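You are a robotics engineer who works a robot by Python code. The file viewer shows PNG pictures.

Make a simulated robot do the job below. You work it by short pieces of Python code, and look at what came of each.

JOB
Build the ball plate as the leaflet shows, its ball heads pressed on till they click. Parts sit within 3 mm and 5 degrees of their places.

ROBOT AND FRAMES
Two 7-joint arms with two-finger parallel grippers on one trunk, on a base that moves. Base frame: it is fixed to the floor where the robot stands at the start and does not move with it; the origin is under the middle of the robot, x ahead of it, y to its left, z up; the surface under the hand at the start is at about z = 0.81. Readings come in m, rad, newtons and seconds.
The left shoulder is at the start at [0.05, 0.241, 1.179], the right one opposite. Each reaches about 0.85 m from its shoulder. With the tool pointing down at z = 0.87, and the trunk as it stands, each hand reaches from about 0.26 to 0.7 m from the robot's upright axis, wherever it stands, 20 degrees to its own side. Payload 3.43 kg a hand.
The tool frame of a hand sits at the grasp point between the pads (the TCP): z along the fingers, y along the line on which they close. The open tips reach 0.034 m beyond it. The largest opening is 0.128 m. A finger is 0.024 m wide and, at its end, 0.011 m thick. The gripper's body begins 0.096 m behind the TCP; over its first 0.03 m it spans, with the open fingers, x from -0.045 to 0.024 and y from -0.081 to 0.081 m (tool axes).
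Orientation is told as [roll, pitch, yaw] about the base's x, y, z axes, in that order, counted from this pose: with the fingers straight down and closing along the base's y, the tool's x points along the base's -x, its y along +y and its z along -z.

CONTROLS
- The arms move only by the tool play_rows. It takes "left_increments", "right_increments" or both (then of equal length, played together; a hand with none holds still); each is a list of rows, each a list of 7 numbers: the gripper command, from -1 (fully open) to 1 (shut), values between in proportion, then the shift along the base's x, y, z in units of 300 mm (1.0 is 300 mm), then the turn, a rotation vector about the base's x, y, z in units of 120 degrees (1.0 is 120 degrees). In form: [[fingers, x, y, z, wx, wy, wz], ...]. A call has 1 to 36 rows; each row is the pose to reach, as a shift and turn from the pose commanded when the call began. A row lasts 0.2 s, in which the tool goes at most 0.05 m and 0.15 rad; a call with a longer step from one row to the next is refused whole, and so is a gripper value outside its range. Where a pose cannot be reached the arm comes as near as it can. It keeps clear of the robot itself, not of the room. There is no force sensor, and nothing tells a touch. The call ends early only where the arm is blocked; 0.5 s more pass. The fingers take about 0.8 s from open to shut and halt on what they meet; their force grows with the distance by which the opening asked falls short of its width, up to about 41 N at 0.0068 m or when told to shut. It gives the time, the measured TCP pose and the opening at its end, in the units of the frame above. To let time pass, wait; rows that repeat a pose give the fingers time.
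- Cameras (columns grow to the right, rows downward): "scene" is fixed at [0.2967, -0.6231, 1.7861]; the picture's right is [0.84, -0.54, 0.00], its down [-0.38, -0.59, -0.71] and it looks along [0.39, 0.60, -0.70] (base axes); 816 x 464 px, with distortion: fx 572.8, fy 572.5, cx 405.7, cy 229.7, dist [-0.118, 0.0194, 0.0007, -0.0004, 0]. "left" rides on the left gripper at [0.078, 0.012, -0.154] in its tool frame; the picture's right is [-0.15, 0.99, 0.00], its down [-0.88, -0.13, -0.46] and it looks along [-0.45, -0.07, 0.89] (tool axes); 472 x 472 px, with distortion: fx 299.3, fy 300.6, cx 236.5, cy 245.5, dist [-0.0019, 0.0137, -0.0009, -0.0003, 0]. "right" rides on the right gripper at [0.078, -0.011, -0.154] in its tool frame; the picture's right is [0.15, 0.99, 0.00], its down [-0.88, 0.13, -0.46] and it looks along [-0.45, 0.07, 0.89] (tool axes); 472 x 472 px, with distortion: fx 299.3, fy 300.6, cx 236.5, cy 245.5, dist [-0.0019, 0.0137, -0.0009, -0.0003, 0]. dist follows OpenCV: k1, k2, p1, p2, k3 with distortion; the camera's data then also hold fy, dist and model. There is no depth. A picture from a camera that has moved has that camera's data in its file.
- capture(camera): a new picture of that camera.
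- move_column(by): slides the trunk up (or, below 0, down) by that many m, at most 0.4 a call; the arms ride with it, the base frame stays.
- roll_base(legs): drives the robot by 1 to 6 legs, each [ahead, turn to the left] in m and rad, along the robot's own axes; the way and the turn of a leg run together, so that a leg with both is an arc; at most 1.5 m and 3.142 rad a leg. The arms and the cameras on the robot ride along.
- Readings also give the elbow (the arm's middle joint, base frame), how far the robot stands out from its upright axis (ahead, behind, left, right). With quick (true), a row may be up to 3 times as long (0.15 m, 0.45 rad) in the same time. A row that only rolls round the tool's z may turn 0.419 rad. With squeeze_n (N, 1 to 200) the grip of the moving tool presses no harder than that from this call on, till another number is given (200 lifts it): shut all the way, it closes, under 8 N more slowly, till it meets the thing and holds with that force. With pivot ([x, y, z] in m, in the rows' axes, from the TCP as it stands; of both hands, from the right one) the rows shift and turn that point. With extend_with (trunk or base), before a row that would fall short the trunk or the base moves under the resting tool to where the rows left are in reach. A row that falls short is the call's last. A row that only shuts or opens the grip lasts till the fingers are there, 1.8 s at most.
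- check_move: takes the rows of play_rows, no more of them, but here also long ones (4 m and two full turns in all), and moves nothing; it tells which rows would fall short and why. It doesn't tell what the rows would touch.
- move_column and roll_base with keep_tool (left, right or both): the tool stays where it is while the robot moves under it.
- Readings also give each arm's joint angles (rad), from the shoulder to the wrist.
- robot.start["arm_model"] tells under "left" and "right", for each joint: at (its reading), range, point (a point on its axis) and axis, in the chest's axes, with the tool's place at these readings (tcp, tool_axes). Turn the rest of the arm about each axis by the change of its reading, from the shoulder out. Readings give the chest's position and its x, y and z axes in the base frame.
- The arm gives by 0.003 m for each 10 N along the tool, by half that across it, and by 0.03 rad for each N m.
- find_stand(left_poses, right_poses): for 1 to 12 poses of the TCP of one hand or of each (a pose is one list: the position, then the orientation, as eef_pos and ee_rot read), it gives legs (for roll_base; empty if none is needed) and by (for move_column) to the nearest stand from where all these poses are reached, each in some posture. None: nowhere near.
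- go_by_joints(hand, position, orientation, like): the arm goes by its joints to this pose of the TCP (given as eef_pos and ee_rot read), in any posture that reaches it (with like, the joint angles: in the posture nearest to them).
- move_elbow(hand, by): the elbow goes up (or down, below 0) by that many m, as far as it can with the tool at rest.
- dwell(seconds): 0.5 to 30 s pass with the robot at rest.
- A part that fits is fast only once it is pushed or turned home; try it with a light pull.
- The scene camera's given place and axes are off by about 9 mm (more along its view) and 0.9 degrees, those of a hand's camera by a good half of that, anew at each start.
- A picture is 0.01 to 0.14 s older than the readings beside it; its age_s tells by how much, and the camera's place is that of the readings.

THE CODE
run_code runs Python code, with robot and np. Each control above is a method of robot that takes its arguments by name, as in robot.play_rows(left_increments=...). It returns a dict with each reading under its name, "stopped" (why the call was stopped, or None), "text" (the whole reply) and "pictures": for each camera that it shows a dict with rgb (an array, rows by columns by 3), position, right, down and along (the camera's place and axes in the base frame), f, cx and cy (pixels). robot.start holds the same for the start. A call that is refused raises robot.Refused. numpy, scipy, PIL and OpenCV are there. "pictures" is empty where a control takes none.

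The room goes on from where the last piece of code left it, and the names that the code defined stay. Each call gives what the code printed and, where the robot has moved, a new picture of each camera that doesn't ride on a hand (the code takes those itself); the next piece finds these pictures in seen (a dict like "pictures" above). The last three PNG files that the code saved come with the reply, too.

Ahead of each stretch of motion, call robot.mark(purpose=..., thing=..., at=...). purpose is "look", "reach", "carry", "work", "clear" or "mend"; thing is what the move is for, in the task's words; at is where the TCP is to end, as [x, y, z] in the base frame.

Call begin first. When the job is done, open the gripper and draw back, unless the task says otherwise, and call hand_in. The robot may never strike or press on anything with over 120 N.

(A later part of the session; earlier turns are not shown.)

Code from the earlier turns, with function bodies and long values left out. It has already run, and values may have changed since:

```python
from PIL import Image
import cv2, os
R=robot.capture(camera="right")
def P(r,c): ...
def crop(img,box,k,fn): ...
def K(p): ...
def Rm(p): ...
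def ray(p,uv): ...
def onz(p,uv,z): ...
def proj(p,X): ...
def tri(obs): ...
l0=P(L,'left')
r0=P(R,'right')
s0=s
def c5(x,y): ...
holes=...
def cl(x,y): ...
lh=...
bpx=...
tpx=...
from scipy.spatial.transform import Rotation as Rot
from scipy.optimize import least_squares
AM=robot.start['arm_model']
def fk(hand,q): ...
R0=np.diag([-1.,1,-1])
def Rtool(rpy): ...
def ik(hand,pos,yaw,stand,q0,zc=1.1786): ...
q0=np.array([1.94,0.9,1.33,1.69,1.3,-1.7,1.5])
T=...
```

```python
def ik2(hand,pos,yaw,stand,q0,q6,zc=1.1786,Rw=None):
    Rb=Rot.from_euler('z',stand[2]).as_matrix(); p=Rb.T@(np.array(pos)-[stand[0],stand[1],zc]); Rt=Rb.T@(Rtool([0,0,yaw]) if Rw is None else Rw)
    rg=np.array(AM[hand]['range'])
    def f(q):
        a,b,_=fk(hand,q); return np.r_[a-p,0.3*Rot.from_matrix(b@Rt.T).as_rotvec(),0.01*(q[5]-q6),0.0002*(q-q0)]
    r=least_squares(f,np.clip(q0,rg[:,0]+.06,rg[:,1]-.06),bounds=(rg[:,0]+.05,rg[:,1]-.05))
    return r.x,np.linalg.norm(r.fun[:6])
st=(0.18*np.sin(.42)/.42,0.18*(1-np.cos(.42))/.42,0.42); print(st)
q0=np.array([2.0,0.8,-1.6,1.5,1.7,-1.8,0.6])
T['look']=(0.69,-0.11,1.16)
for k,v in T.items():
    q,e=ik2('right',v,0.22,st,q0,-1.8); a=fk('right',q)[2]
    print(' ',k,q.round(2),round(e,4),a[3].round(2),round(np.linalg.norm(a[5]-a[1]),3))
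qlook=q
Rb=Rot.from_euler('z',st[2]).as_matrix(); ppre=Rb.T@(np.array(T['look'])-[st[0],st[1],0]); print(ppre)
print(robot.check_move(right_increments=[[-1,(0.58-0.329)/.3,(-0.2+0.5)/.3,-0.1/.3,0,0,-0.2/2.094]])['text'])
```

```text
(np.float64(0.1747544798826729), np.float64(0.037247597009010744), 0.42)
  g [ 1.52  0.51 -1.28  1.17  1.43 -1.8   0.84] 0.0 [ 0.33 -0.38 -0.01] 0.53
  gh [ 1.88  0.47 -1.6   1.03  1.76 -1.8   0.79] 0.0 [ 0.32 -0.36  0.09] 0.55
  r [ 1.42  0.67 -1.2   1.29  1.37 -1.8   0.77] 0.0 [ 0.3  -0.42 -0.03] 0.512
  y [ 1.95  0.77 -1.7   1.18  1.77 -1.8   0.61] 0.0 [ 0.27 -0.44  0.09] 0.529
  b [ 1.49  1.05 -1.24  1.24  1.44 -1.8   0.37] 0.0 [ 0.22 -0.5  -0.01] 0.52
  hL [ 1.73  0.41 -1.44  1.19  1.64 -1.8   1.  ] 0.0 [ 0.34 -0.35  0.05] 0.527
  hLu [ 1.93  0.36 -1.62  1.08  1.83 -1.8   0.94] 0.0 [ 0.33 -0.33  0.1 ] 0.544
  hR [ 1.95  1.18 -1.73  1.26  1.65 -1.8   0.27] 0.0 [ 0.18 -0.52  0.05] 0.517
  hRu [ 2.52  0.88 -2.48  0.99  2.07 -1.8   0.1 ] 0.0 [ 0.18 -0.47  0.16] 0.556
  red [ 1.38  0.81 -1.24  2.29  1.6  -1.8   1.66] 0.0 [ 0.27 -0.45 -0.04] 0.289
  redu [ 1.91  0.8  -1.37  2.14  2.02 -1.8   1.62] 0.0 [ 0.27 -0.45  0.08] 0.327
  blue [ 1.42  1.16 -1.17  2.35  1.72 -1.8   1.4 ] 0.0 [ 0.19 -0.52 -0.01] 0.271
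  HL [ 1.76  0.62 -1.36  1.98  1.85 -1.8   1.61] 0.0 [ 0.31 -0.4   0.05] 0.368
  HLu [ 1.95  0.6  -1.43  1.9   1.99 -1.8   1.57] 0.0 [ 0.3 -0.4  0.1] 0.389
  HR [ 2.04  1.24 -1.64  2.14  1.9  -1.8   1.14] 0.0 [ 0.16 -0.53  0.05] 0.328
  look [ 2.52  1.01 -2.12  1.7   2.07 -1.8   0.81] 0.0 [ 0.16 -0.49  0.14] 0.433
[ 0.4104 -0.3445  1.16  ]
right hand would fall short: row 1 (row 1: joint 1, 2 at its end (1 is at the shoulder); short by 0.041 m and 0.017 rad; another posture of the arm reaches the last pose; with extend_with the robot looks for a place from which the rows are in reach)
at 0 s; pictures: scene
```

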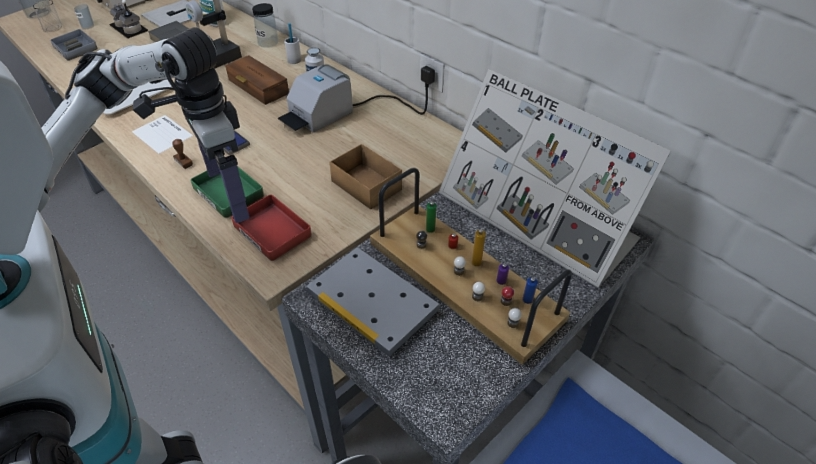

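```python
def cap(cam,n=4):
    ps=[robot.capture(camera=cam)['pictures'][cam] for _ in range(n)]
    p=dict(ps[-1]); p['img']=np.mean([q['rgb'].astype(np.float32) for q in ps],0); p['rgb']=np.clip(p['img']+.5,0,255).astype(np.uint8)
    for k in ('position','right','down','along'): p[k]=np.mean([q[k] for q in ps],0)
    return p
s0=cap('scene',8); l0=cap('left',6); r0=cap('right',6)
robot.mark(purpose="reach",thing="blue post",at=[0.69,-0.11,1.16])
r=robot.go_by_joints(hand="right",position=[0.41,-0.345,1.16],orientation=[0,0,-0.2],like=list(map(float,qlook)))
print(r['text'])
r1=cap('right'); crop(r1['rgb'],(0,0,472,472),2,'r.png')
```

```text
clock: 4.7
left_eef_pos: [0.4124, 0.1536, 1.1652]
left_ee_rot: [-0.001, -0.001, -0.001]
left_opening: 0.1283
left_joint angles: [1.944, 0.611, -1.333, 1.693, -1.185, 1.963, -1.944]
left_elbow: [0.2944, 0.4012, 1.2807]
right_eef_pos: [0.4098, -0.3447, 1.1602]
right_ee_rot: [0.003, 0.001, -0.201]
right_opening: 0.1281
right_joint angles: [2.452, 1.038, -2.019, 1.7, 2.033, -1.84, 0.826]
right_elbow: [0.1658, -0.4988, 1.3064]
trunk travel left (down, up): [-0.35, 0.051]
robot x, y, heading: [-0.003, 0.0009, -0.001]
stands out: [0.457, 0.28, 0.47, 0.568]
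chest position: [-0.0011, -0.0003, 1.1783]
chest axes: [[1.0, 0.0, -0.0001], [0.0, 1.0, 0.0001], [0.0001, -0.0001, 1.0]]
at 5 s; pictures: scene, r.png
```

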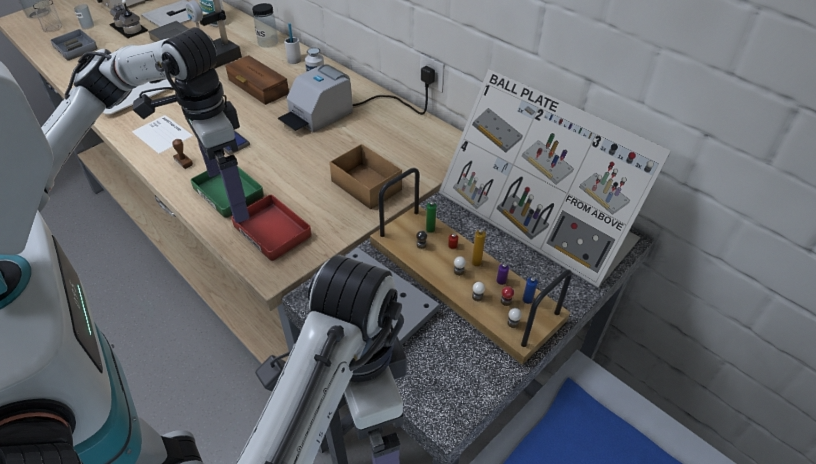

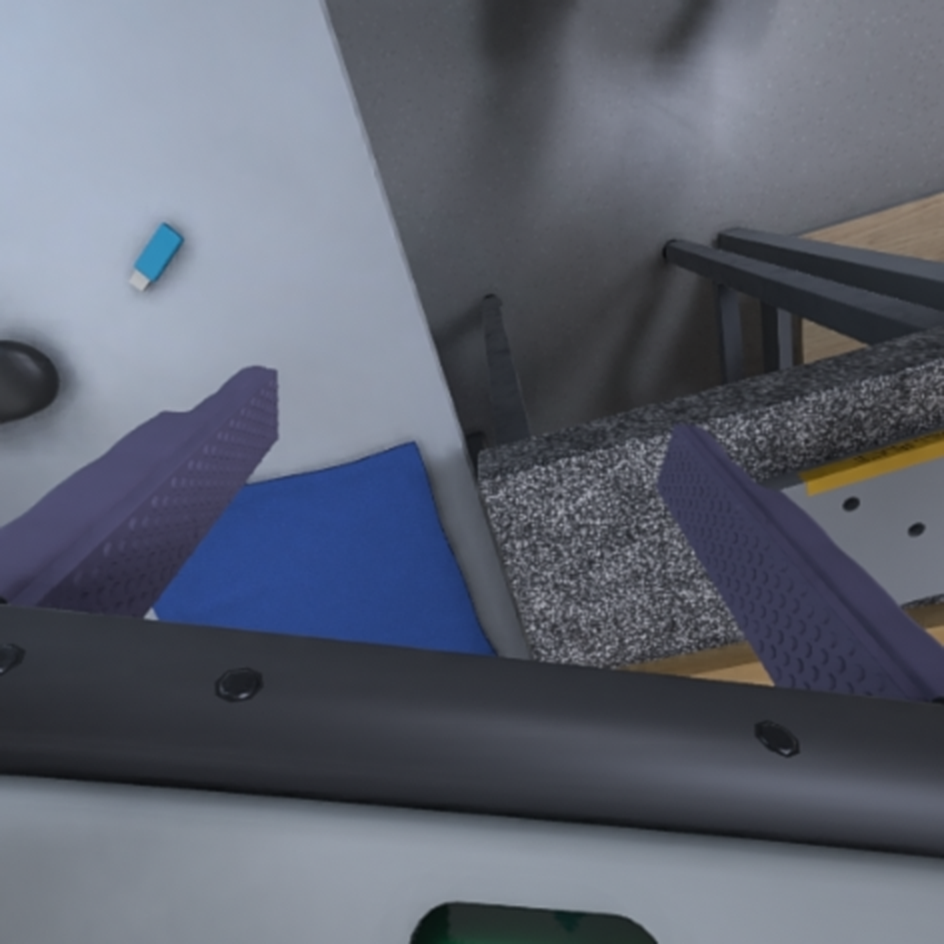

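```python
print(tri([(r1,(458,264.3)),(l0,cl(*lh['yellow']))]))
print(tri([(r1,(458,264.3)),(s0,c5(*holes['yellow']))]))
print('table corner',tri([(r1,(239.5,240)),(r0,(304.5,299))]))
robot.mark(purpose="reach",thing="blue post",at=[0.69,-0.11,1.16])
r=robot.roll_base(legs=[[0.18,0.42]]); print(r['text'])
r2=cap('right'); l2=cap('left'); s2=cap('scene')
crop(r2['rgb'],(0,0,472,472),3,'r.png'); crop(l2['rgb'],(0,0,472,472),2,'l.png')
```

```text
(array([ 0.5859, -0.0182,  0.9257]), [array([0.4, 3.1]), array([-0.3, -3. ])])
(array([0.6727, 0.1034, 0.7823]), [array([ 2.4, -0.1]), array([1.2, 1.2])])
table corner (array([ 0.549 , -0.3491,  0.8718]), [array([-0.3,  0.8]), array([ 0.4, -0.6])])
clock: 6.6
left_eef_pos: [0.4901, 0.3421, 1.1646]
left_ee_rot: [0.0, 0.0, 0.412]
left_opening: 0.1283
left_joint angles: [1.943, 0.609, -1.333, 1.691, -1.185, 1.965, -1.944]
left_elbow: [0.2804, 0.5223, 1.2818]
right_eef_pos: [0.6868, -0.1164, 1.1611]
right_ee_rot: [0.003, -0.001, 0.215]
right_opening: 0.1281
right_joint angles: [2.45, 1.04, -2.018, 1.698, 2.035, -1.843, 0.826]
right_elbow: [0.5243, -0.3553, 1.3021]
trunk travel left (down, up): [-0.35, 0.051]
robot x, y, heading: [0.1722, 0.036, 0.418]
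stands out: [0.458, 0.28, 0.47, 0.568]
chest position: [0.1729, 0.0366, 1.1796]
chest axes: [[0.9163, 0.4004, -0.0004], [-0.4004, 0.9163, -0.0003], [0.0003, 0.0004, 1.0]]
at 7 s; pictures: scene, r.png, l.png
```

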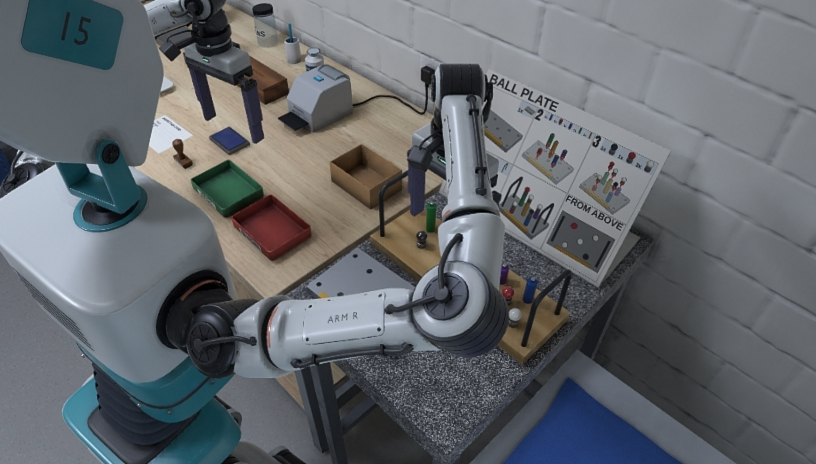

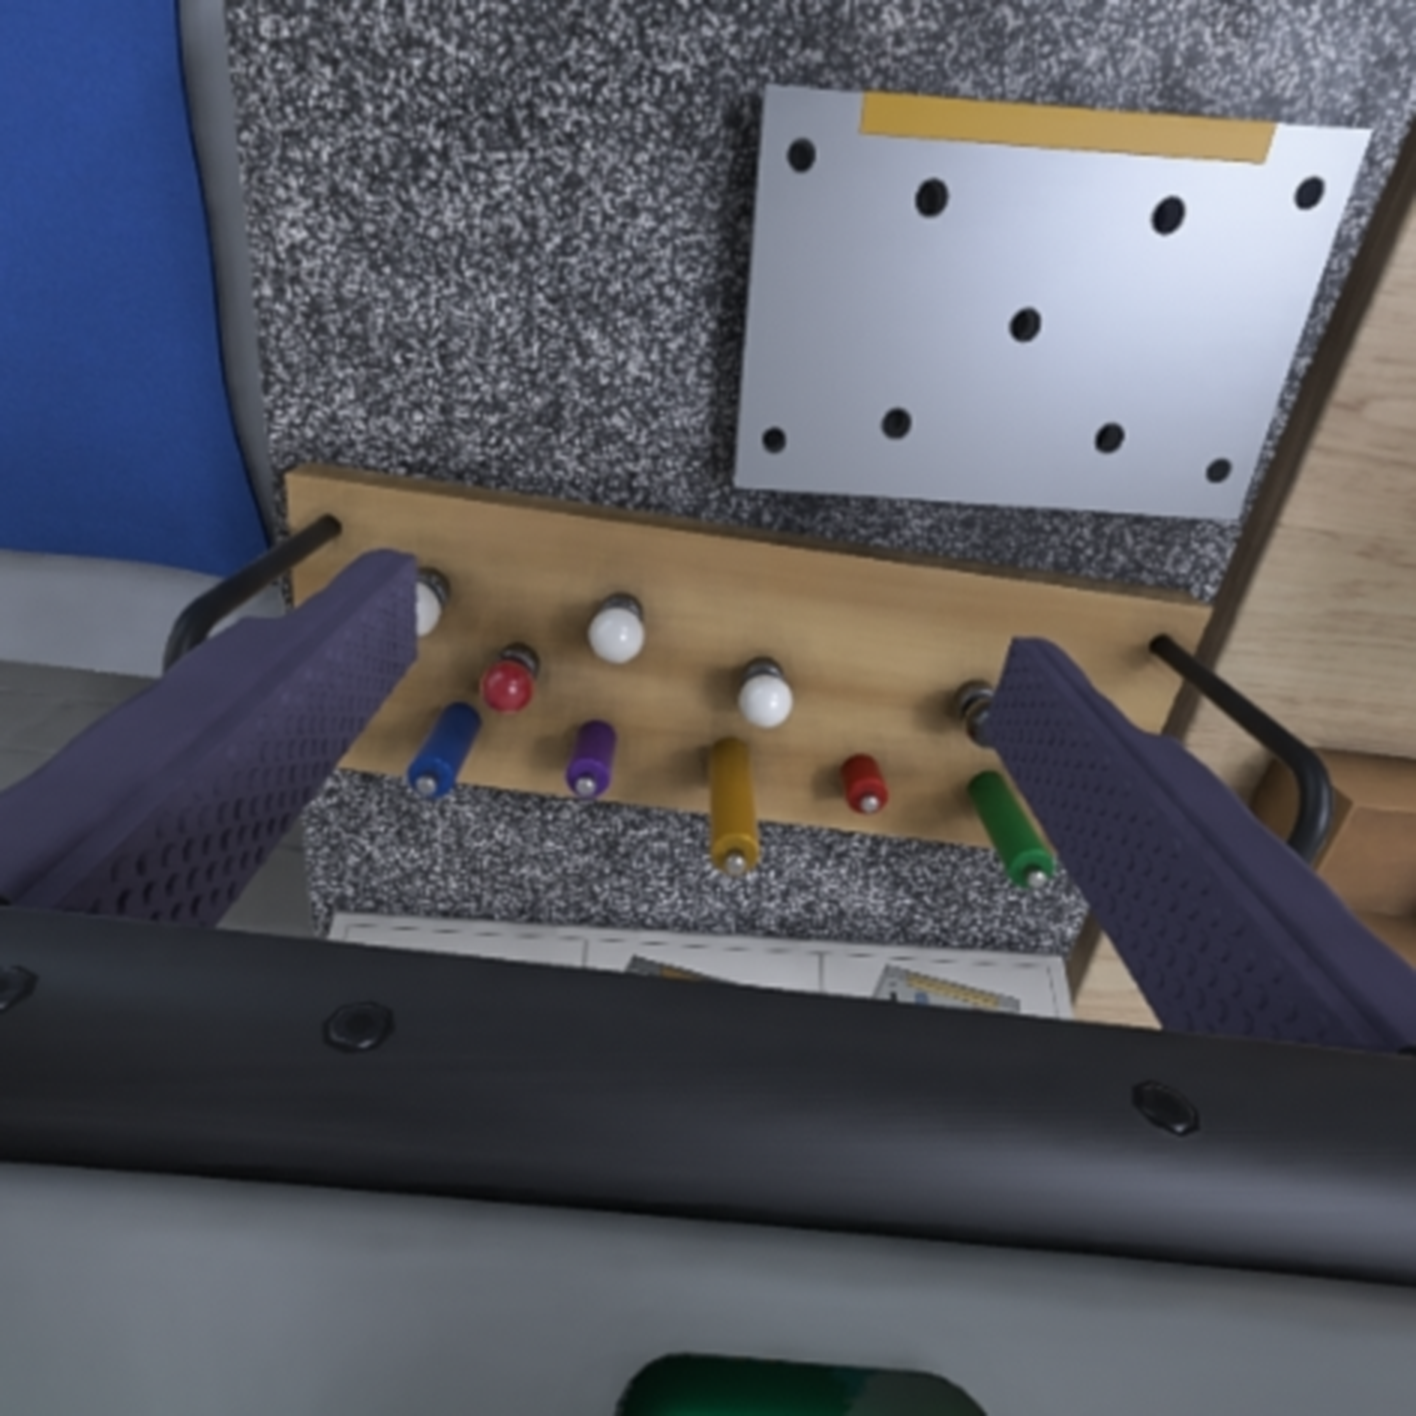

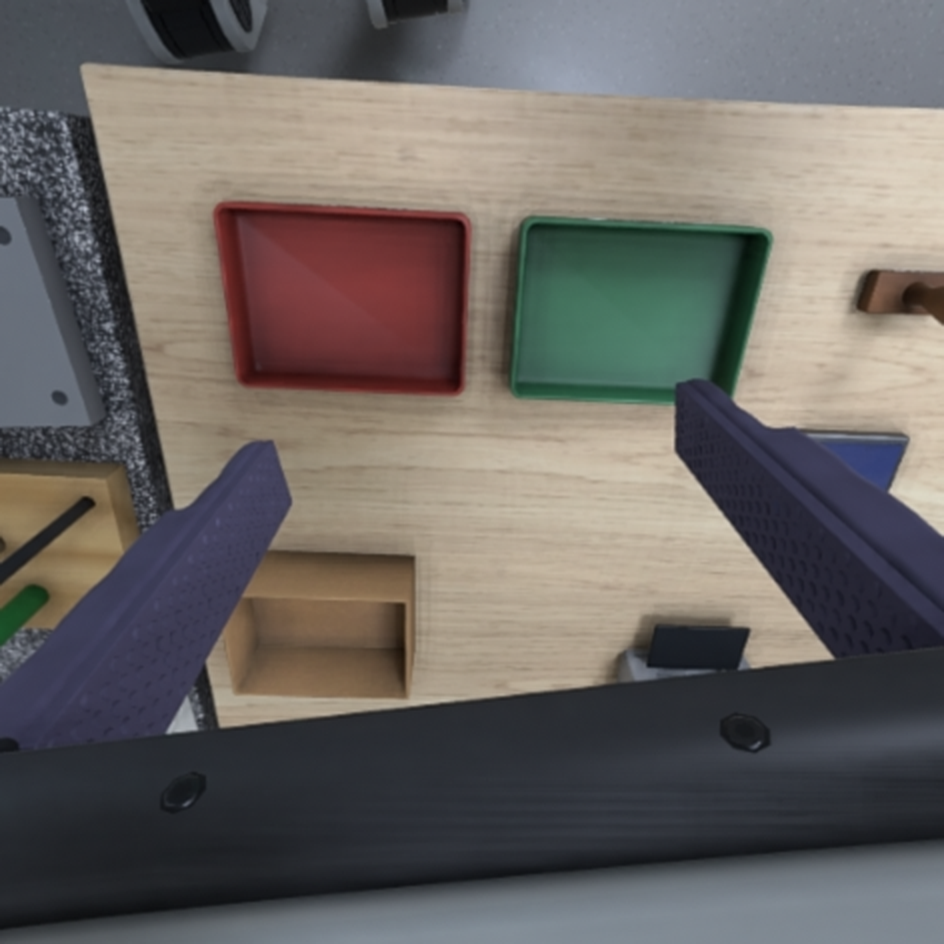

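```python
from scipy import ndimage as ndi
def gray(p): return p['img']@np.array([.299,.587,.114],np.float32)
def fit_ell(p,uv,r0,sign=1,ch=None,nr=48,rng=(0.45,1.7),ret=False):
    """edge points round a blob (sign=1: dark blob), ellipse fit"""
    g=gray(p) if ch is None else ch(p['img']); c=np.array(uv,float)
    for it in range(3):
        th=np.arange(nr)*2*np.pi/nr; rr=np.linspace(rng[0]*r0,rng[1]*r0+1,80)
        xs=c[0]+np.outer(np.cos(th),rr); ys=c[1]+np.outer(np.sin(th),rr)
        v=ndi.map_coordinates(g,[ys,xs],order=3,mode='nearest')
        d=sign*np.gradient(ndi.gaussian_filter1d(v,2,axis=1),axis=1); i=d.argmax(1)
        pts=np.c_[xs[np.arange(nr),i],ys[np.arange(nr),i]]
        keep=np.ones(nr,bool)
        for _ in range(3):
            e=cv2.fitEllipse(pts[keep].astype(np.float32)); a=np.radians(e[2]); Rr=np.array([[np.cos(a),np.sin(a)],[-np.sin(a),np.cos(a)]])
            q=(pts-e[0])@Rr.T/(np.array(e[1])/2); res=(np.linalg.norm(q,axis=1)-1)*np.mean(e[1])/2
            keep=np.abs(res)<max(0.25,2.5*np.median(np.abs(res))*1.48)
        c=np.array(e[0])
    return (c,e,pts[keep]) if ret else c
def c3(x,y): return ((x+.5)/3-.5,(y+.5)/3-.5)
PICS={'s0':(s0,'scene'),'l0':(l0,'left'),'r1':(r1,'right'),'r2':(r2,'right'),'l2':(l2,'left')}
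OBS=[]  # (pic,point,uv,sigma)
h2=dict(FR=(801,154),blue=(931,197),red=(1168,215),FL=(1309,192),yellow=(1025,324),BR=(773,439),purple=(896,422),green=(1109,437),BL=(1218,470))
for k,v in h2.items():
    c,e,pts=fit_ell(r2,c3(*v),5,ret=True); OBS.append(('r2',k,c,0.15)); 
    W=onz(r2,pts,0.905); print(k,c,np.round(e[1],2),'dia',round(2000*np.linalg.norm(W-W.mean(0),axis=1).mean(),2))
for k,v in holes.items(): OBS.append(('s0',k,fit_ell(s0,c5(*v),2.6),0.2))
for k,v in lh.items(): OBS.append(('l0',k,fit_ell(l0,cl(*v),3.4),0.2))
OBS+=[('r1','blue',fit_ell(r1,(425,252),3.6),.25),('r1','yellow',fit_ell(r1,(458,264.3),3.6),.25),('l2','BL',fit_ell(l2,(29.5,199),3.5),.25)]
# studs, balls
st2=dict(b=(426,785),p=(585,785),y=(735,865),r=(869,802),g=(1036,877))
sts=dict(g=(711,241),r=(820,403),y=(956,378),p=(1074,552),b=(1215,622))
for k in st2: OBS+=[('r2','stud_'+k,np.array(c3(*st2[k])),.6),('s0','stud_'+k,np.array(c5(*sts[k])),.6)]
for k,v in dict(w2=(616,635),w1=(765,699),hr=(507,685)).items(): OBS+=[('r2','ball_'+k,np.array(c3(*v)),.4),('s0','ball_'+k,np.array(c5(*tpx[k])),.4)]
def corr(p,x,d=None):
    q=dict(p); R=Rm(p); pos=p['position']+R@x[:3]; R=R@Rot.from_rotvec(x[3:6]).as_matrix()
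    if d is not None: pos=pos+d[:3]; R=Rot.from_rotvec(d[3:]).as_matrix()@R
    q['position']=pos; q['right'],q['down'],q['along']=R.T; return q
LOC=dict(FL=(-1,1,0),BL=(1,1,0),FR=(-1,-1,0),BR=(1,-1,0),red=(-1,1,1),green=(1,1,1),blue=(-1,-1,1),purple=(1,-1,1),yellow=(0,0,1))
def plate_pts(pl):
    c,s_=np.cos(pl[3]),np.sin(pl[3]); o={}
    for k,(a,b,t) in LOC.items():
        u=a*pl[4+2*t]; v=b*pl[5+2*t]; o[k]=np.array([pl[0]+c*u-s_*v,pl[1]+s_*u+c*v,pl[2]])
    return o
CAL={'scene':np.zeros(6),'left':np.zeros(6),'right':np.zeros(6)}; PL=np.array([0.6,0,0.91,0.27,0.05,0.095,0.04,0.045]); PTS={}; DP={}
EXTRA=[]
def BA(verbose=True,sp=0.0004,sr=0.0012):
    global PL
    names=sorted({o[1] for o in OBS if o[1] not in LOC}); pics=[k for k in PICS if PICS[k][1]!='scene' and any(o[0]==k for o in OBS)]
    for n in names:
        if n not in PTS: PTS[n]=tri([(corr(PICS[o[0]][0],CAL[PICS[o[0]][1]]),o[2]) for o in OBS if o[1]==n])[0]
    x0=np.r_[CAL['scene'],CAL['left'],CAL['right'],PL,np.ravel([PTS[n] for n in names]),np.ravel([DP.get(k,np.zeros(6)) for k in pics])]
    by={k:[o for o in OBS if o[0]==k] for k in PICS}
    def un(x):
        cal=dict(scene=x[:6],left=x[6:12],right=x[12:18]); pl=x[18:26]; pts=dict(zip(names,x[26:26+3*len(names)].reshape(-1,3))); dp=dict(zip(pics,x[26+3*len(names):].reshape(-1,6)))
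        return cal,pl,pts,dp
    def f(x,det=False):
        cal,pl,pts,dp=un(x); pts={**pts,**plate_pts(pl)}; r=[]; D={}
        for k,os_ in by.items():
            if not os_: continue
            p=corr(PICS[k][0],cal[PICS[k][1]],dp.get(k)); e=proj(p,[pts[o[1]] for o in os_])-np.array([o[2] for o in os_]); D[k]=e
            r.append((e/np.array([o[3] for o in os_])[:,None]).ravel())
        r.append(cal['scene']/np.array([.006,.006,.012,.011,.011,.011]))
        for h in ('left','right'): r.append(cal[h]/np.array([.0035,.0035,.006,.007,.007,.007]))
        for k in pics: r.append(dp[k]/np.array([sp]*3+[sr]*3))
        for fn in EXTRA: r.append(np.atleast_1d(fn(cal,pl,pts)))
        return D if det else np.concatenate(r)
    res=least_squares(f,x0,x_scale=0.001,loss='soft_l1',f_scale=2.5)
    cal,PL,pts,dp=un(res.x); CAL.update(cal); PTS.update(pts); PTS.update(plate_pts(PL)); DP.update(dp)
    sd=np.sqrt(np.diag(np.linalg.inv(res.jac.T@res.jac)))
    if verbose:
        print('cost',res.cost,'n',len(res.fun))
        for i,k in enumerate(('scene','left','right')): print(k,cal[k]*1000,'+-',(sd[6*i:6*i+6]*1000).round(1))
        print('plate',PL,'+-',sd[18:26]*1000)
        for i,n in enumerate(names): print(n,pts[n],(sd[26+3*i:29+3*i]*1000).round(1))
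        for k,e in f(res.x,True).items(): print(k,'rms',np.sqrt((e**2).mean()).round(2),'max',np.abs(e).max().round(2),(dp[k]*1000).round(1) if k in dp else '')
BA()
```

```text
FR [266.7222  51.2486] [ 9.27 11.13] dia 10.66
blue [310.1091  65.5094] [10.64 12.86] dia 12.64
red [389.0157  71.4032] [ 9.88 13.48] dia 12.54
FL [436.0123  63.9536] [ 8.37 11.96] dia 10.64
yellow [341.3946 107.9221] [ 9.68 11.77] dia 12.59
BR [257.6026 146.3299] [7.76 8.42] dia 10.37
purple [298.3618 140.7473] [ 9.4  10.44] dia 12.56
green [369.3906 145.5932] [ 8.63 10.88] dia 12.39
BL [405.6942 156.4777] [6.93 9.19] dia 10.45
cost 7.197486952954805 n 130
scene [ -4.0481   4.638   -8.8455 -15.8843 -11.0011  -9.6964] +- [4.5 4.3 5.3 3.7 3.9 3.7]
left [-0.2848 -0.6537  2.2732  0.3104  4.1182  2.1034] +- [2.2 2.5 3.7 3.8 4.1 3.3]
right [ 0.9684  3.1627 -0.6989 -5.7869  1.7445  6.9442] +- [2.9 2.7 3.9 3.2 3.1 3.4]
plate [ 0.5896 -0.016   0.9271  0.286   0.0498  0.0947  0.0398  0.0449] +- [2.7982 2.4132 4.3769 3.4987 0.2552 0.4408 0.2081 0.2193]
ball_hr [ 0.7938 -0.1673  0.9603] [3.9 3.2 4.6]
ball_w1 [ 0.7615 -0.06    0.9607] [3.7 3.  5.1]
ball_w2 [ 0.7555 -0.1298  0.9599] [3.6 3.1 4.7]
stud_b [ 0.8338 -0.1855  0.9911] [4.2 3.4 4.8]
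stud_g [0.7824 0.0708 1.0028] [ 6.3  7.4 10.4]
stud_p [ 0.8205 -0.1223  0.976 ] [4.2 3.3 5.2]
stud_r [0.7942 0.0054 0.9595] [4.6 3.9 7. ]
stud_y [ 0.8078 -0.0584  1.0217] [4.4 3.3 5.6]
s0 rms 0.1 max 0.28 
l0 rms 0.05 max 0.1 [ 0.  -0.1  0.1 -0.5 -0.2  0. ]
r1 rms 0.08 max 0.13 [-0.   0.1  0.1  0.5 -0.   0.3]
r2 rms 0.07 max 0.17 [ 0.1 -0.1 -0.  -0.3 -0.3 -0.4]
l2 rms 0.05 max 0.05 [-0.1  0.1 -0.1  0.5  0.5 -0. ]
at 7 s; pictures: none, as the robot has not moved
```

```python
from PIL import ImageDraw
# nominal mount of the right camera in the tool frame
def mount(pos,right,along):
    a=np.array(along,float); a/=np.linalg.norm(a); r_=np.array(right,float); r_-=a*(a@r_); r_/=np.linalg.norm(r_); return np.array(pos),np.c_[r_,np.cross(a,r_),a]
st0=robot.start
Ms=[]
for rd,p in [(st0,P(R,'right')),(r,r2)]:
    Rt=Rtool(rd['right_ee_rot']); print(Rt.T@(p['position']-np.array(rd['right_eef_pos'])),'\n',Rt.T@Rm(p))
print([np.array(robot.capture(camera='right')['pictures']['right']['position']) for _ in range(3)])
print(robot.capture(camera='right').keys())
def show(p,box,k,fn,pts=(),lines=(),gam=1.0):
    img=(255*(np.clip(p['img'],0,255)/255)**gam).astype(np.uint8)
    im=Image.fromarray(img).crop(box).resize(((box[2]-box[0])*k,(box[3]-box[1])*k),Image.BICUBIC); d=ImageDraw.Draw(im)
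    t=lambda u:((u[0]-box[0]+.5)*k-.5,(u[1]-box[1]+.5)*k-.5)
    for u in pts:
        x,y=t(u); d.line([x-4,y,x+4,y],fill=(255,255,0)); d.line([x,y-4,x,y+4],fill=(255,255,0))
    for l_ in lines: d.line([t(u) for u in l_],fill=(0,255,255))
    if fn: im.save(fn)
    return im
Rt=Rtool(r['right_ee_rot']); tp=np.array(r['right_eef_pos']); pc=corr(r2,CAL['right'])
ls=[proj(pc,[tp+Rt@np.array(v) for v in [(.012,y,-.05),(.012,y,.034),(-.012,y,.034),(-.012,y,-.05)]]) for y in (-.064,.064)]
a=show(r2,(60,170,170,310),7,None,lines=ls,gam=.7); b=show(r2,(310,190,420,330),7,None,lines=ls,gam=.7)
Image.fromarray(np.hstack([np.array(a),np.array(b)])).save('r.png')
show(r2,(125,180,275,300),9,'z.png')
```

```text
[ 0.0777 -0.0123 -0.1556] 
 [[ 0.1448 -0.8815 -0.4494]
 [ 0.9894  0.1294  0.065 ]
 [ 0.0008 -0.4541  0.8909]]
[ 0.0781 -0.0112 -0.1527] 
 [[ 0.1439 -0.8812 -0.4505]
 [ 0.9897  0.1273  0.0669]
 [-0.0016 -0.4553  0.8904]]
[array([ 0.6128, -0.1445,  1.3137]), array([ 0.6128, -0.1445,  1.3137]), array([ 0.6128, -0.1445,  1.3137])]
dict_keys(['stopped', 'text', 'taken', 'pictures'])
at 7 s; pictures: r.png, z.png
```

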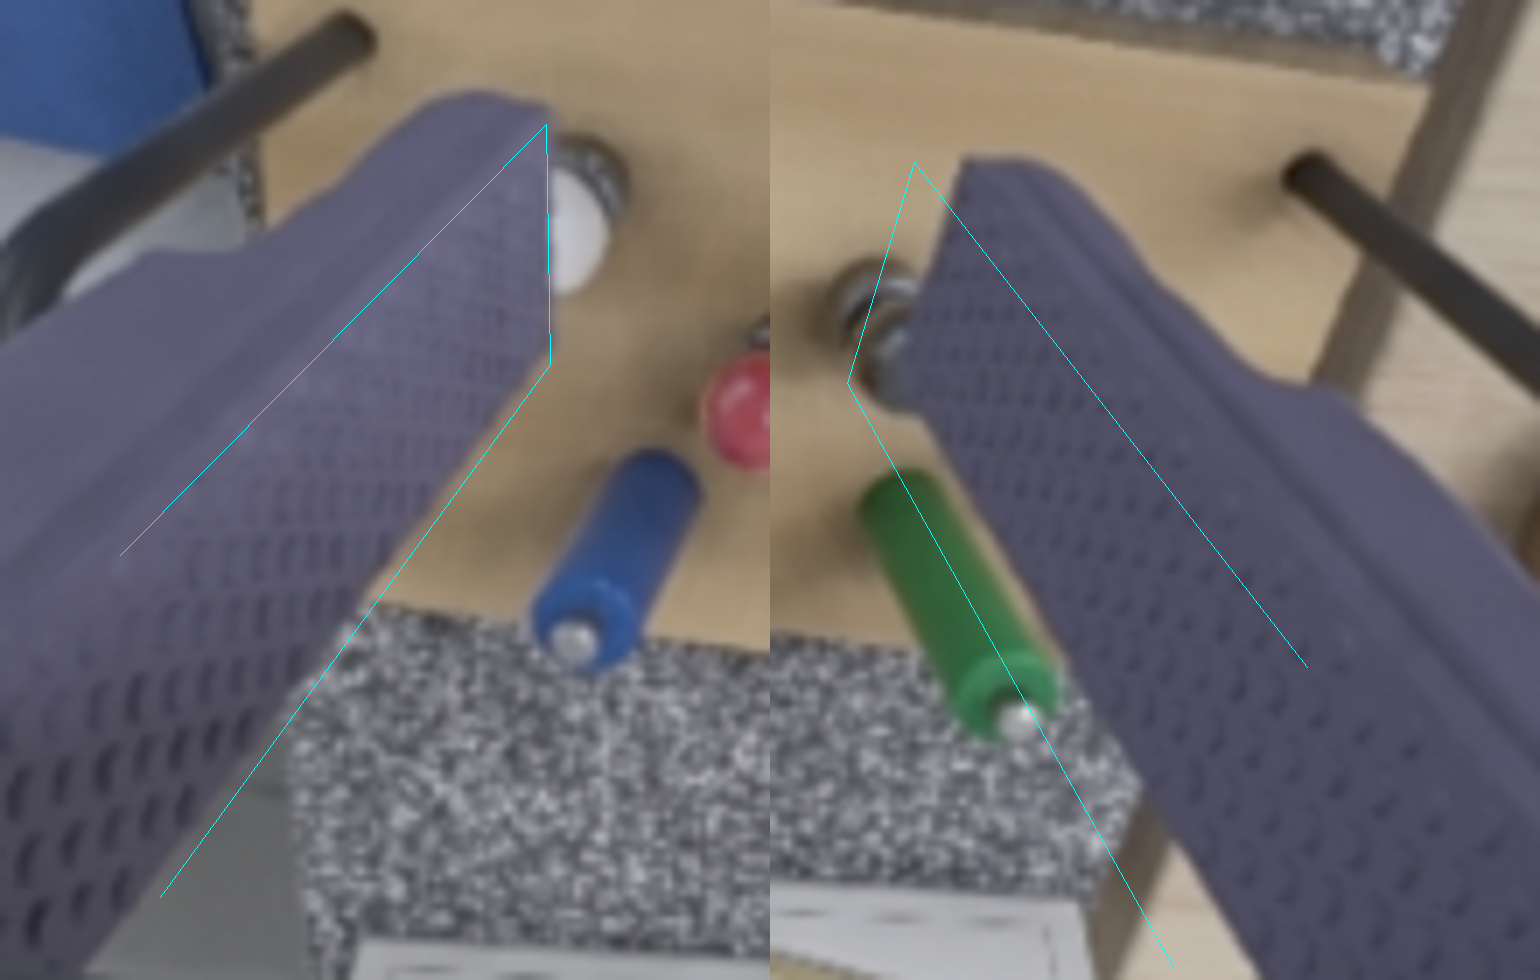

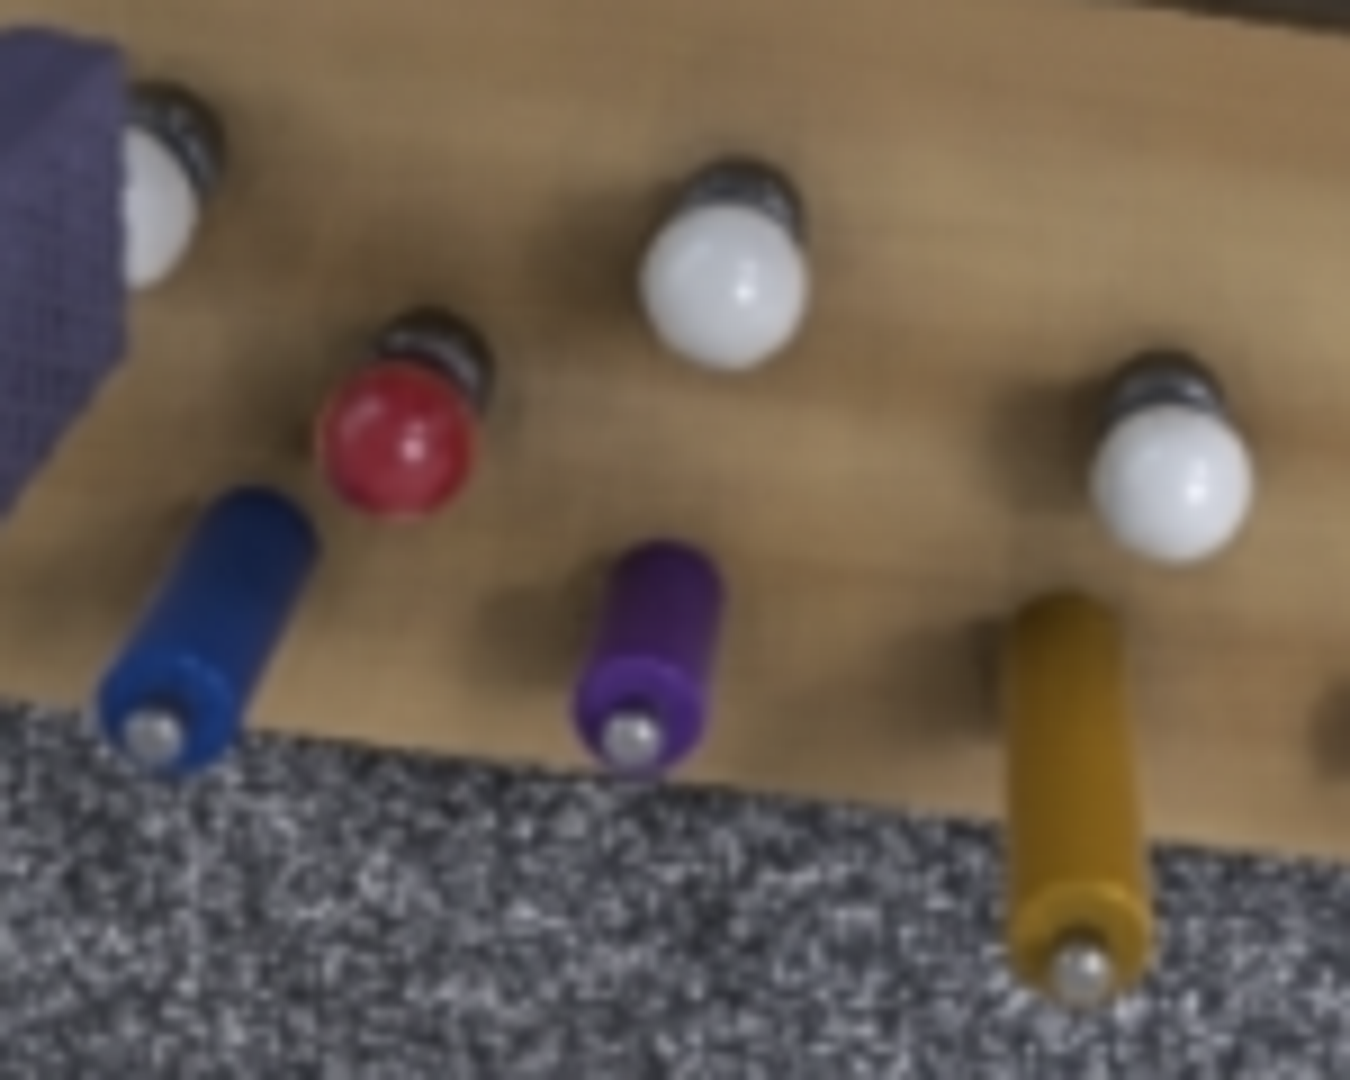

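```python
MN={'right':mount([0.078,-0.011,-0.154],[0.1452,0.9894,0],[-0.4505,0.066,0.8904]),'left':mount([0.078,0.012,-0.154],[-0.1452,0.9894,0],[-0.4505,-0.066,0.8904])}
stand=(0.173,0.0365,0.416)
Rl=Rtool(r['left_ee_rot']); pl_=np.array(r['left_eef_pos']); ql=np.array(r['left_joint angles'])
tgt=np.array([0.595,-0.012,0.955]); C=np.array([0.615,0.41,1.115]); d=(tgt-C)/np.linalg.norm(tgt-C)
dc=np.array([0,(215-245.5)/300,1.]); dc/=np.linalg.norm(dc); dt=MN['left'][1]@dc
Rbase=Rot.align_vectors([d],[Rl@dt])[0].as_matrix()@Rl
cands={}
for ph in np.radians(np.arange(-120,121,20)):
    Rw=Rot.from_rotvec(d*ph).as_matrix()@Rbase; tp=C-Rw@MN['left'][0]
    q,e=ik2('left',tp,0,stand,ql,1.6,Rw=Rw)
    ext=np.array([tp+Rw@np.array(v) for v in [(0,.075,.034),(0,-.075,.034),(-.045,.081,-.096),(-.045,-.081,-.096),(.024,.081,-.096),(.024,-.081,-.096)]])
    cands[round(np.degrees(ph))]=(tp,Rw)
    print(round(np.degrees(ph)),'rot',round(np.degrees(Rot.from_matrix(Rw@Rl.T).magnitude())),tp.round(3),'minz',ext[:,2].min().round(3),'tips',ext[0].round(2),ext[1].round(2),q.round(2),round(e,3))
print('bench',tri([(corr(l0,CAL['left']),(194,163)),(corr(l2,CAL['left']),(41,32.5)),(corr(s0,CAL['scene']),(270,302))]))
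print('tray',tri([(corr(l0,CAL['left']),(286,261)),(corr(l2,CAL['left']),(120,193))]))
print('box',tri([(corr(l0,CAL['left']),(371,304)),(corr(l2,CAL['left']),(208,278))]), onz(corr(l2,CAL['left']),[(204,300),(120,298)],0.99))
```

```text
-120 rot 134 [0.598 0.255 1.04 ] minz 0.958 tips [0.55 0.21 1.09] [0.66 0.23 0.99] [ 0.7   0.27 -0.32  1.33 -1.17  1.6  -0.52] 0.0
-100 rot 120 [0.604 0.255 1.038] minz 0.967 tips [0.54 0.22 1.06] [0.68 0.22 1.01] [ 0.87  0.35 -0.62  1.11 -0.88  1.6  -1.03] 0.0
-80 rot 106 [0.61  0.255 1.038] minz 0.989 tips [0.53 0.23 1.04] [0.68 0.21 1.04] [ 1.31  0.4  -1.55  0.86 -0.13  1.61 -1.75] 0.0
-60 rot 95 [0.616 0.254 1.04 ] minz 0.976 tips [0.54 0.24 1.02] [0.68 0.21 1.06] [ 1.4   0.22 -1.75  0.56 -0.01  1.84 -2.14] 0.0
-40 rot 85 [0.621 0.253 1.043] minz 0.97 tips [0.55 0.24 1.  ] [0.67 0.2  1.08] [ 1.44  0.12 -1.84  0.41  0.    1.96 -2.47] 0.009
-20 rot 79 [0.624 0.251 1.048] minz 0.977 tips [0.57 0.25 0.98] [0.65 0.19 1.1 ] [ 1.51  0.1  -1.94  0.44  0.    1.96 -2.82] 0.019
0 rot 77 [0.625 0.249 1.054] minz 0.976 tips [0.6  0.25 0.98] [0.62 0.19 1.11] [ 1.42  0.13 -1.31  0.54 -0.64  1.96 -2.95] 0.024
20 rot 79 [0.624 0.246 1.059] minz 0.977 tips [0.62 0.25 0.98] [0.6  0.19 1.11] [ 1.26  0.16 -0.79  0.88 -1.11  1.96 -2.95] 0.046
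40 rot 85 [0.621 0.245 1.064] minz 0.986 tips [0.65 0.24 0.99] [0.57 0.19 1.11] [ 1.14  0.17 -0.58  1.22 -1.31  1.96 -2.95] 0.082
60 rot 95 [0.616 0.243 1.068] minz 1.003 tips [0.67 0.24 1.  ] [0.55 0.2  1.09] [ 1.09  0.17 -0.49  1.52 -1.41  1.96 -2.95] 0.127
80 rot 106 [0.611 0.243 1.07 ] minz 1.024 tips [0.68 0.23 1.02] [0.54 0.21 1.07] [ 1.07  0.17 -0.46  1.8  -1.49  1.96 -2.95] 0.176
100 rot 120 [0.604 0.243 1.07 ] minz 1.048 tips [0.68 0.22 1.05] [0.53 0.22 1.05] [ 2.16  0.26 -2.52  1.34 -2.81 -1.14 -1.88] 0.044
120 rot 134 [0.599 0.244 1.069] minz 1.023 tips [0.67 0.21 1.07] [0.53 0.23 1.02] [ 2.21  0.35 -2.52  1.51 -2.81 -0.96 -2.26] 0.03
bench (array([0.4176, 0.0946, 0.8958]), [array([-1.2,  3. ]), array([2.3, 0.8]), array([-1.9,  0.6])])
tray (array([0.5671, 0.2075, 0.9341]), [array([-0.3,  1. ]), array([ 0.8, -1. ])])
box (array([0.6847, 0.3483, 0.9096]), [array([ 0.1, -0.5]), array([-0.3,  0.4])]) [[0.6663 0.3458 0.99  ]
 [0.6922 0.2366 0.99  ]]
at 7 s; pictures: none, as the robot has not moved
```

```python
def rows_to(p0,R0_,p1,R1_,g=-1):
    return [[g]+list((np.array(p1)-p0)/.3)+list(Rot.from_matrix(R1_@R0_.T).as_rotvec()/np.radians(120))]
cands={}
for az in (100,115,124):
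  for ph in (-80,-60,-40):
    C=np.array([0.59,-0.016,1.125])+0.42*np.array([np.cos(np.radians(az)),np.sin(np.radians(az)),0]); d=(tgt-C)/np.linalg.norm(tgt-C)
    Rw=Rot.from_rotvec(d*np.radians(ph)).as_matrix()@Rot.align_vectors([d],[Rl@dt])[0].as_matrix()@Rl; tp=C-Rw@MN['left'][0]
    q,e=ik2('left',tp,0,stand,ql,1.3,Rw=Rw)
    ext=np.array([tp+Rw@np.array(v) for v in [(0,.075,.034),(0,-.075,.034),(-.045,.081,-.096),(-.045,-.081,-.096),(.024,.081,-.096),(.024,-.081,-.096)]])
    cands[az,ph]=(tp,Rw)
    print(az,ph,'rot',round(np.degrees(Rot.from_matrix(Rw@Rl.T).magnitude())),tp.round(3),'tips',ext[0].round(2),ext[1].round(2),q.round(2),round(e,3),robot.check_move(left_increments=rows_to(pl_,Rl,tp,Rw))['text'])
```

```text
100 -80 rot 103 [0.552 0.248 1.045] tips [0.48 0.21 1.03] [0.63 0.22 1.06] [ 0.95  0.68 -1.01  1.46 -0.54  1.3  -1.66] 0.0 every row is in reach
100 -60 rot 90 [0.558 0.248 1.048] tips [0.49 0.22 1.01] [0.62 0.21 1.08] [ 1.49  0.66 -1.8   1.33 -0.03  1.33 -2.33] 0.0 every row is in reach
100 -40 rot 80 [0.562 0.247 1.052] tips [0.51 0.23 0.99] [0.61 0.2  1.1 ] [ 1.61  0.57 -1.92  1.24 -0.01  1.42 -2.66] 0.0 every row is in reach
115 -80 rot 100 [0.489 0.231 1.047] tips [0.43 0.18 1.01] [0.56 0.21 1.07] [ 0.37  0.58 -0.32  1.94 -1.06  1.3  -1.46] 0.0 every row is in reach
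115 -60 rot 87 [0.494 0.231 1.051] tips [0.44 0.2  1.  ] [0.56 0.2  1.09] [ 0.57  0.68 -0.51  1.87 -0.96  1.3  -1.81] 0.0 every row is in reach
115 -40 rot 76 [0.497 0.23  1.056] tips [0.46 0.21 0.99] [0.54 0.18 1.11] [ 0.78  0.74 -0.71  1.83 -0.9   1.3  -2.13] 0.0 every row is in reach
124 -80 rot 98 [0.454 0.212 1.049] tips [0.4  0.16 1.01] [0.53 0.2  1.08] [ 0.15  0.5  -0.13  2.2  -1.27  1.3  -1.42] 0.0 every row is in reach
124 -60 rot 84 [0.458 0.213 1.053] tips [0.42 0.18 0.99] [0.52 0.18 1.1 ] [ 0.32  0.61 -0.26  2.15 -1.2   1.3  -1.71] 0.0 every row is in reach
124 -40 rot 73 [0.46  0.212 1.059] tips [0.43 0.19 0.98] [0.5  0.17 1.11] [ 0.5   0.69 -0.39  2.13 -1.18  1.3  -1.97] 0.0 every row is in reach
at 7 s; pictures: scene
```

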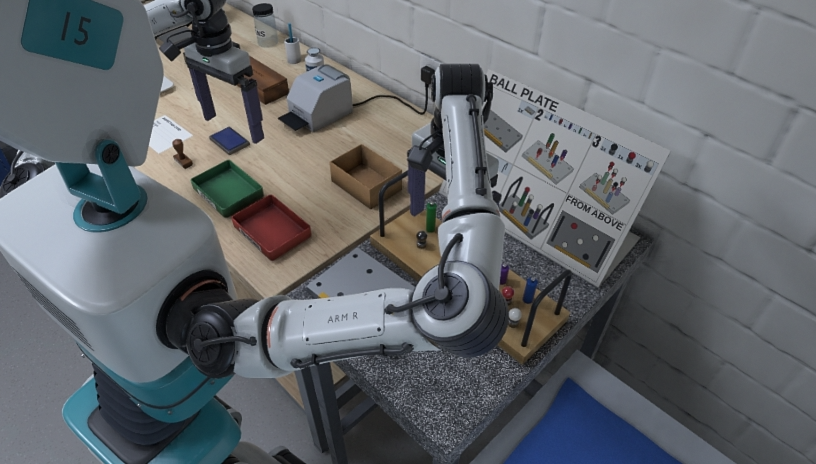

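```python
CMD={'right':[np.array([0.6868,-0.1163,1.16]),Rtool([0,0,0.214])],'left':[np.array([0.490,0.3425,1.165]),Rtool([0,0,0.414])]}
GR={'right':-1.,'left':-1.}; LOG=[]
def gcmd(w): return float(np.clip(1-2*w/0.128,-1,1))
def path_rows(hand,wps,R1=None,g=None,v=0.042,vr=0.125,blend=0.03,gspan=(0,1),rspan=(0,1),v0=0.018,v1=0.012,nmin=1):
    """smooth path through way points (corners rounded), eased at both ends; returns [(grip,pos,R)]"""
    p0,Ra=CMD[hand]; R1=Ra if R1 is None else R1; g0=GR[hand]; g=g0 if g is None else g
    W=[p0]+[np.array(w,float) for w in wps]; pts=[W[0]]
    for i in range(1,len(W)-1):
        a,b,c=W[i-1],W[i],W[i+1]; la,lc=np.linalg.norm(b-a),np.linalg.norm(c-b)
        A=b+(a-b)/la*min(blend,la*(0.5 if i>1 else 1)); Cc=b+(c-b)/lc*min(blend,lc*(0.5 if i<len(W)-2 else 1))
        for t in np.linspace(0,1,12): pts.append((1-t)**2*A+2*t*(1-t)*b+t*t*Cc)
    pts.append(W[-1]); pts=np.array(pts); sl=np.r_[0,np.cumsum(np.linalg.norm(np.diff(pts,axis=0),axis=1)+1e-12)]; Ltot=sl[-1]
    rv=Rot.from_matrix(R1@Ra.T).as_rotvec(); ang=np.linalg.norm(rv)/(rspan[1]-rspan[0])
    vv=min(v,vr*Ltot/ang) if ang>1e-6 and Ltot>1e-6 else v
    n=nmin
    while True:
        i=np.arange(n); stp=np.minimum(vv,np.minimum(min(v0,vv*.6)*1.7**i,min(v1,vv*.5)*1.7**i[::-1]))
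        if stp.sum()>=Ltot: break
        n+=1
    f=np.cumsum(stp)/stp.sum(); out=[]
    for x in f:
        cl_=lambda sp:np.clip((x-sp[0])/(sp[1]-sp[0]),0,1)
        out.append((g0+(g-g0)*cl_(gspan),np.array([np.interp(x*Ltot,sl,pts[:,j]) for j in range(3)]),Rot.from_rotvec(rv*cl_(rspan)).as_matrix()@Ra))
    return out
def to_inc(hand,seq):
    p0,Ra=CMD[hand]; return [[float(g)]+[float(x) for x in (p-p0)/.3]+[float(x) for x in Rot.from_matrix(R_@Ra.T).as_rotvec()/np.radians(120)] for g,p,R_ in seq]
def check(hand,seq): return robot.check_move(**{hand+'_increments':to_inc(hand,seq)})['text']
def play(hand,seq,**kw):
    global RD
    RD=robot.play_rows(**{hand+'_increments':to_inc(hand,seq)},**kw)
    GR[hand]=seq[-1][0]; CMD[hand]=[seq[-1][1].copy(),seq[-1][2].copy()]
    e=np.array(RD[hand+'_eef_pos'])-CMD[hand][0]; er=Rot.from_matrix(Rtool(RD[hand+'_ee_rot'])@CMD[hand][1].T).as_rotvec()
    LOG.append((hand,CMD[hand][0].copy(),CMD[hand][1].copy(),RD))
    print(f"t={RD['clock']} rows={len(seq)} cmd={CMD[hand][0]} lag mm={(e*1000).round(1)} rot mrad={(er*1000).round(0)} open={RD[hand+'_opening']} stopped={RD['stopped']}")
    if RD['stopped']: print(RD['text'])
    return RD
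C=np.array([0.367,0.34,1.125]); d=np.array([0.62,0.005,0.955])-C; d/=np.linalg.norm(d)
Rw=Rot.from_rotvec(d*np.radians(-95)).as_matrix()@Rot.align_vectors([d],[Rl@dt])[0].as_matrix()@Rl; tp=C-Rw@MN['left'][0]
seq=path_rows('left',[tp],Rw,vr=0.14)
ex=np.array([[p+R_@np.array(v) for v in [(0,.075,.034),(0,-.075,.034)]] for g,p,R_ in seq]); print(len(seq),tp,ex[:,:,2].min(),ex[-1],check('left',seq))
robot.mark(purpose="look",thing="plate, from the side",at=list(map(float,tp)))
play('left',seq); print(RD['left_elbow'],RD['left_joint angles'],RD['right_eef_pos'],RD['right_ee_rot'])
l3=cap('left'); r3=cap('right'); print(r3['position'])
show(l3,(0,0,472,472),3,None).rotate(180).save('l.png')
```

```text
15 [0.4671 0.2227 1.0464] 1.0201446488296104 [[0.4184 0.1618 1.0201]
 [0.5463 0.2231 1.0688]] every row is in reach
t=10.1 rows=15 cmd=[0.4671 0.2227 1.0464] lag mm=[ 0.1 -0.6 -0.3] rot mrad=[-4. -3. -2.] open=0.1283 stopped=None
[0.1021, 0.5779, 1.097] [0.867, 1.215, -1.213, 2.218, -0.3, 0.541, -2.019] [0.6872, -0.1163, 1.1611] [0.003, -0.001, 0.215]
[ 0.6132 -0.1445  1.3137]
at 10 s; pictures: scene, l.png
```

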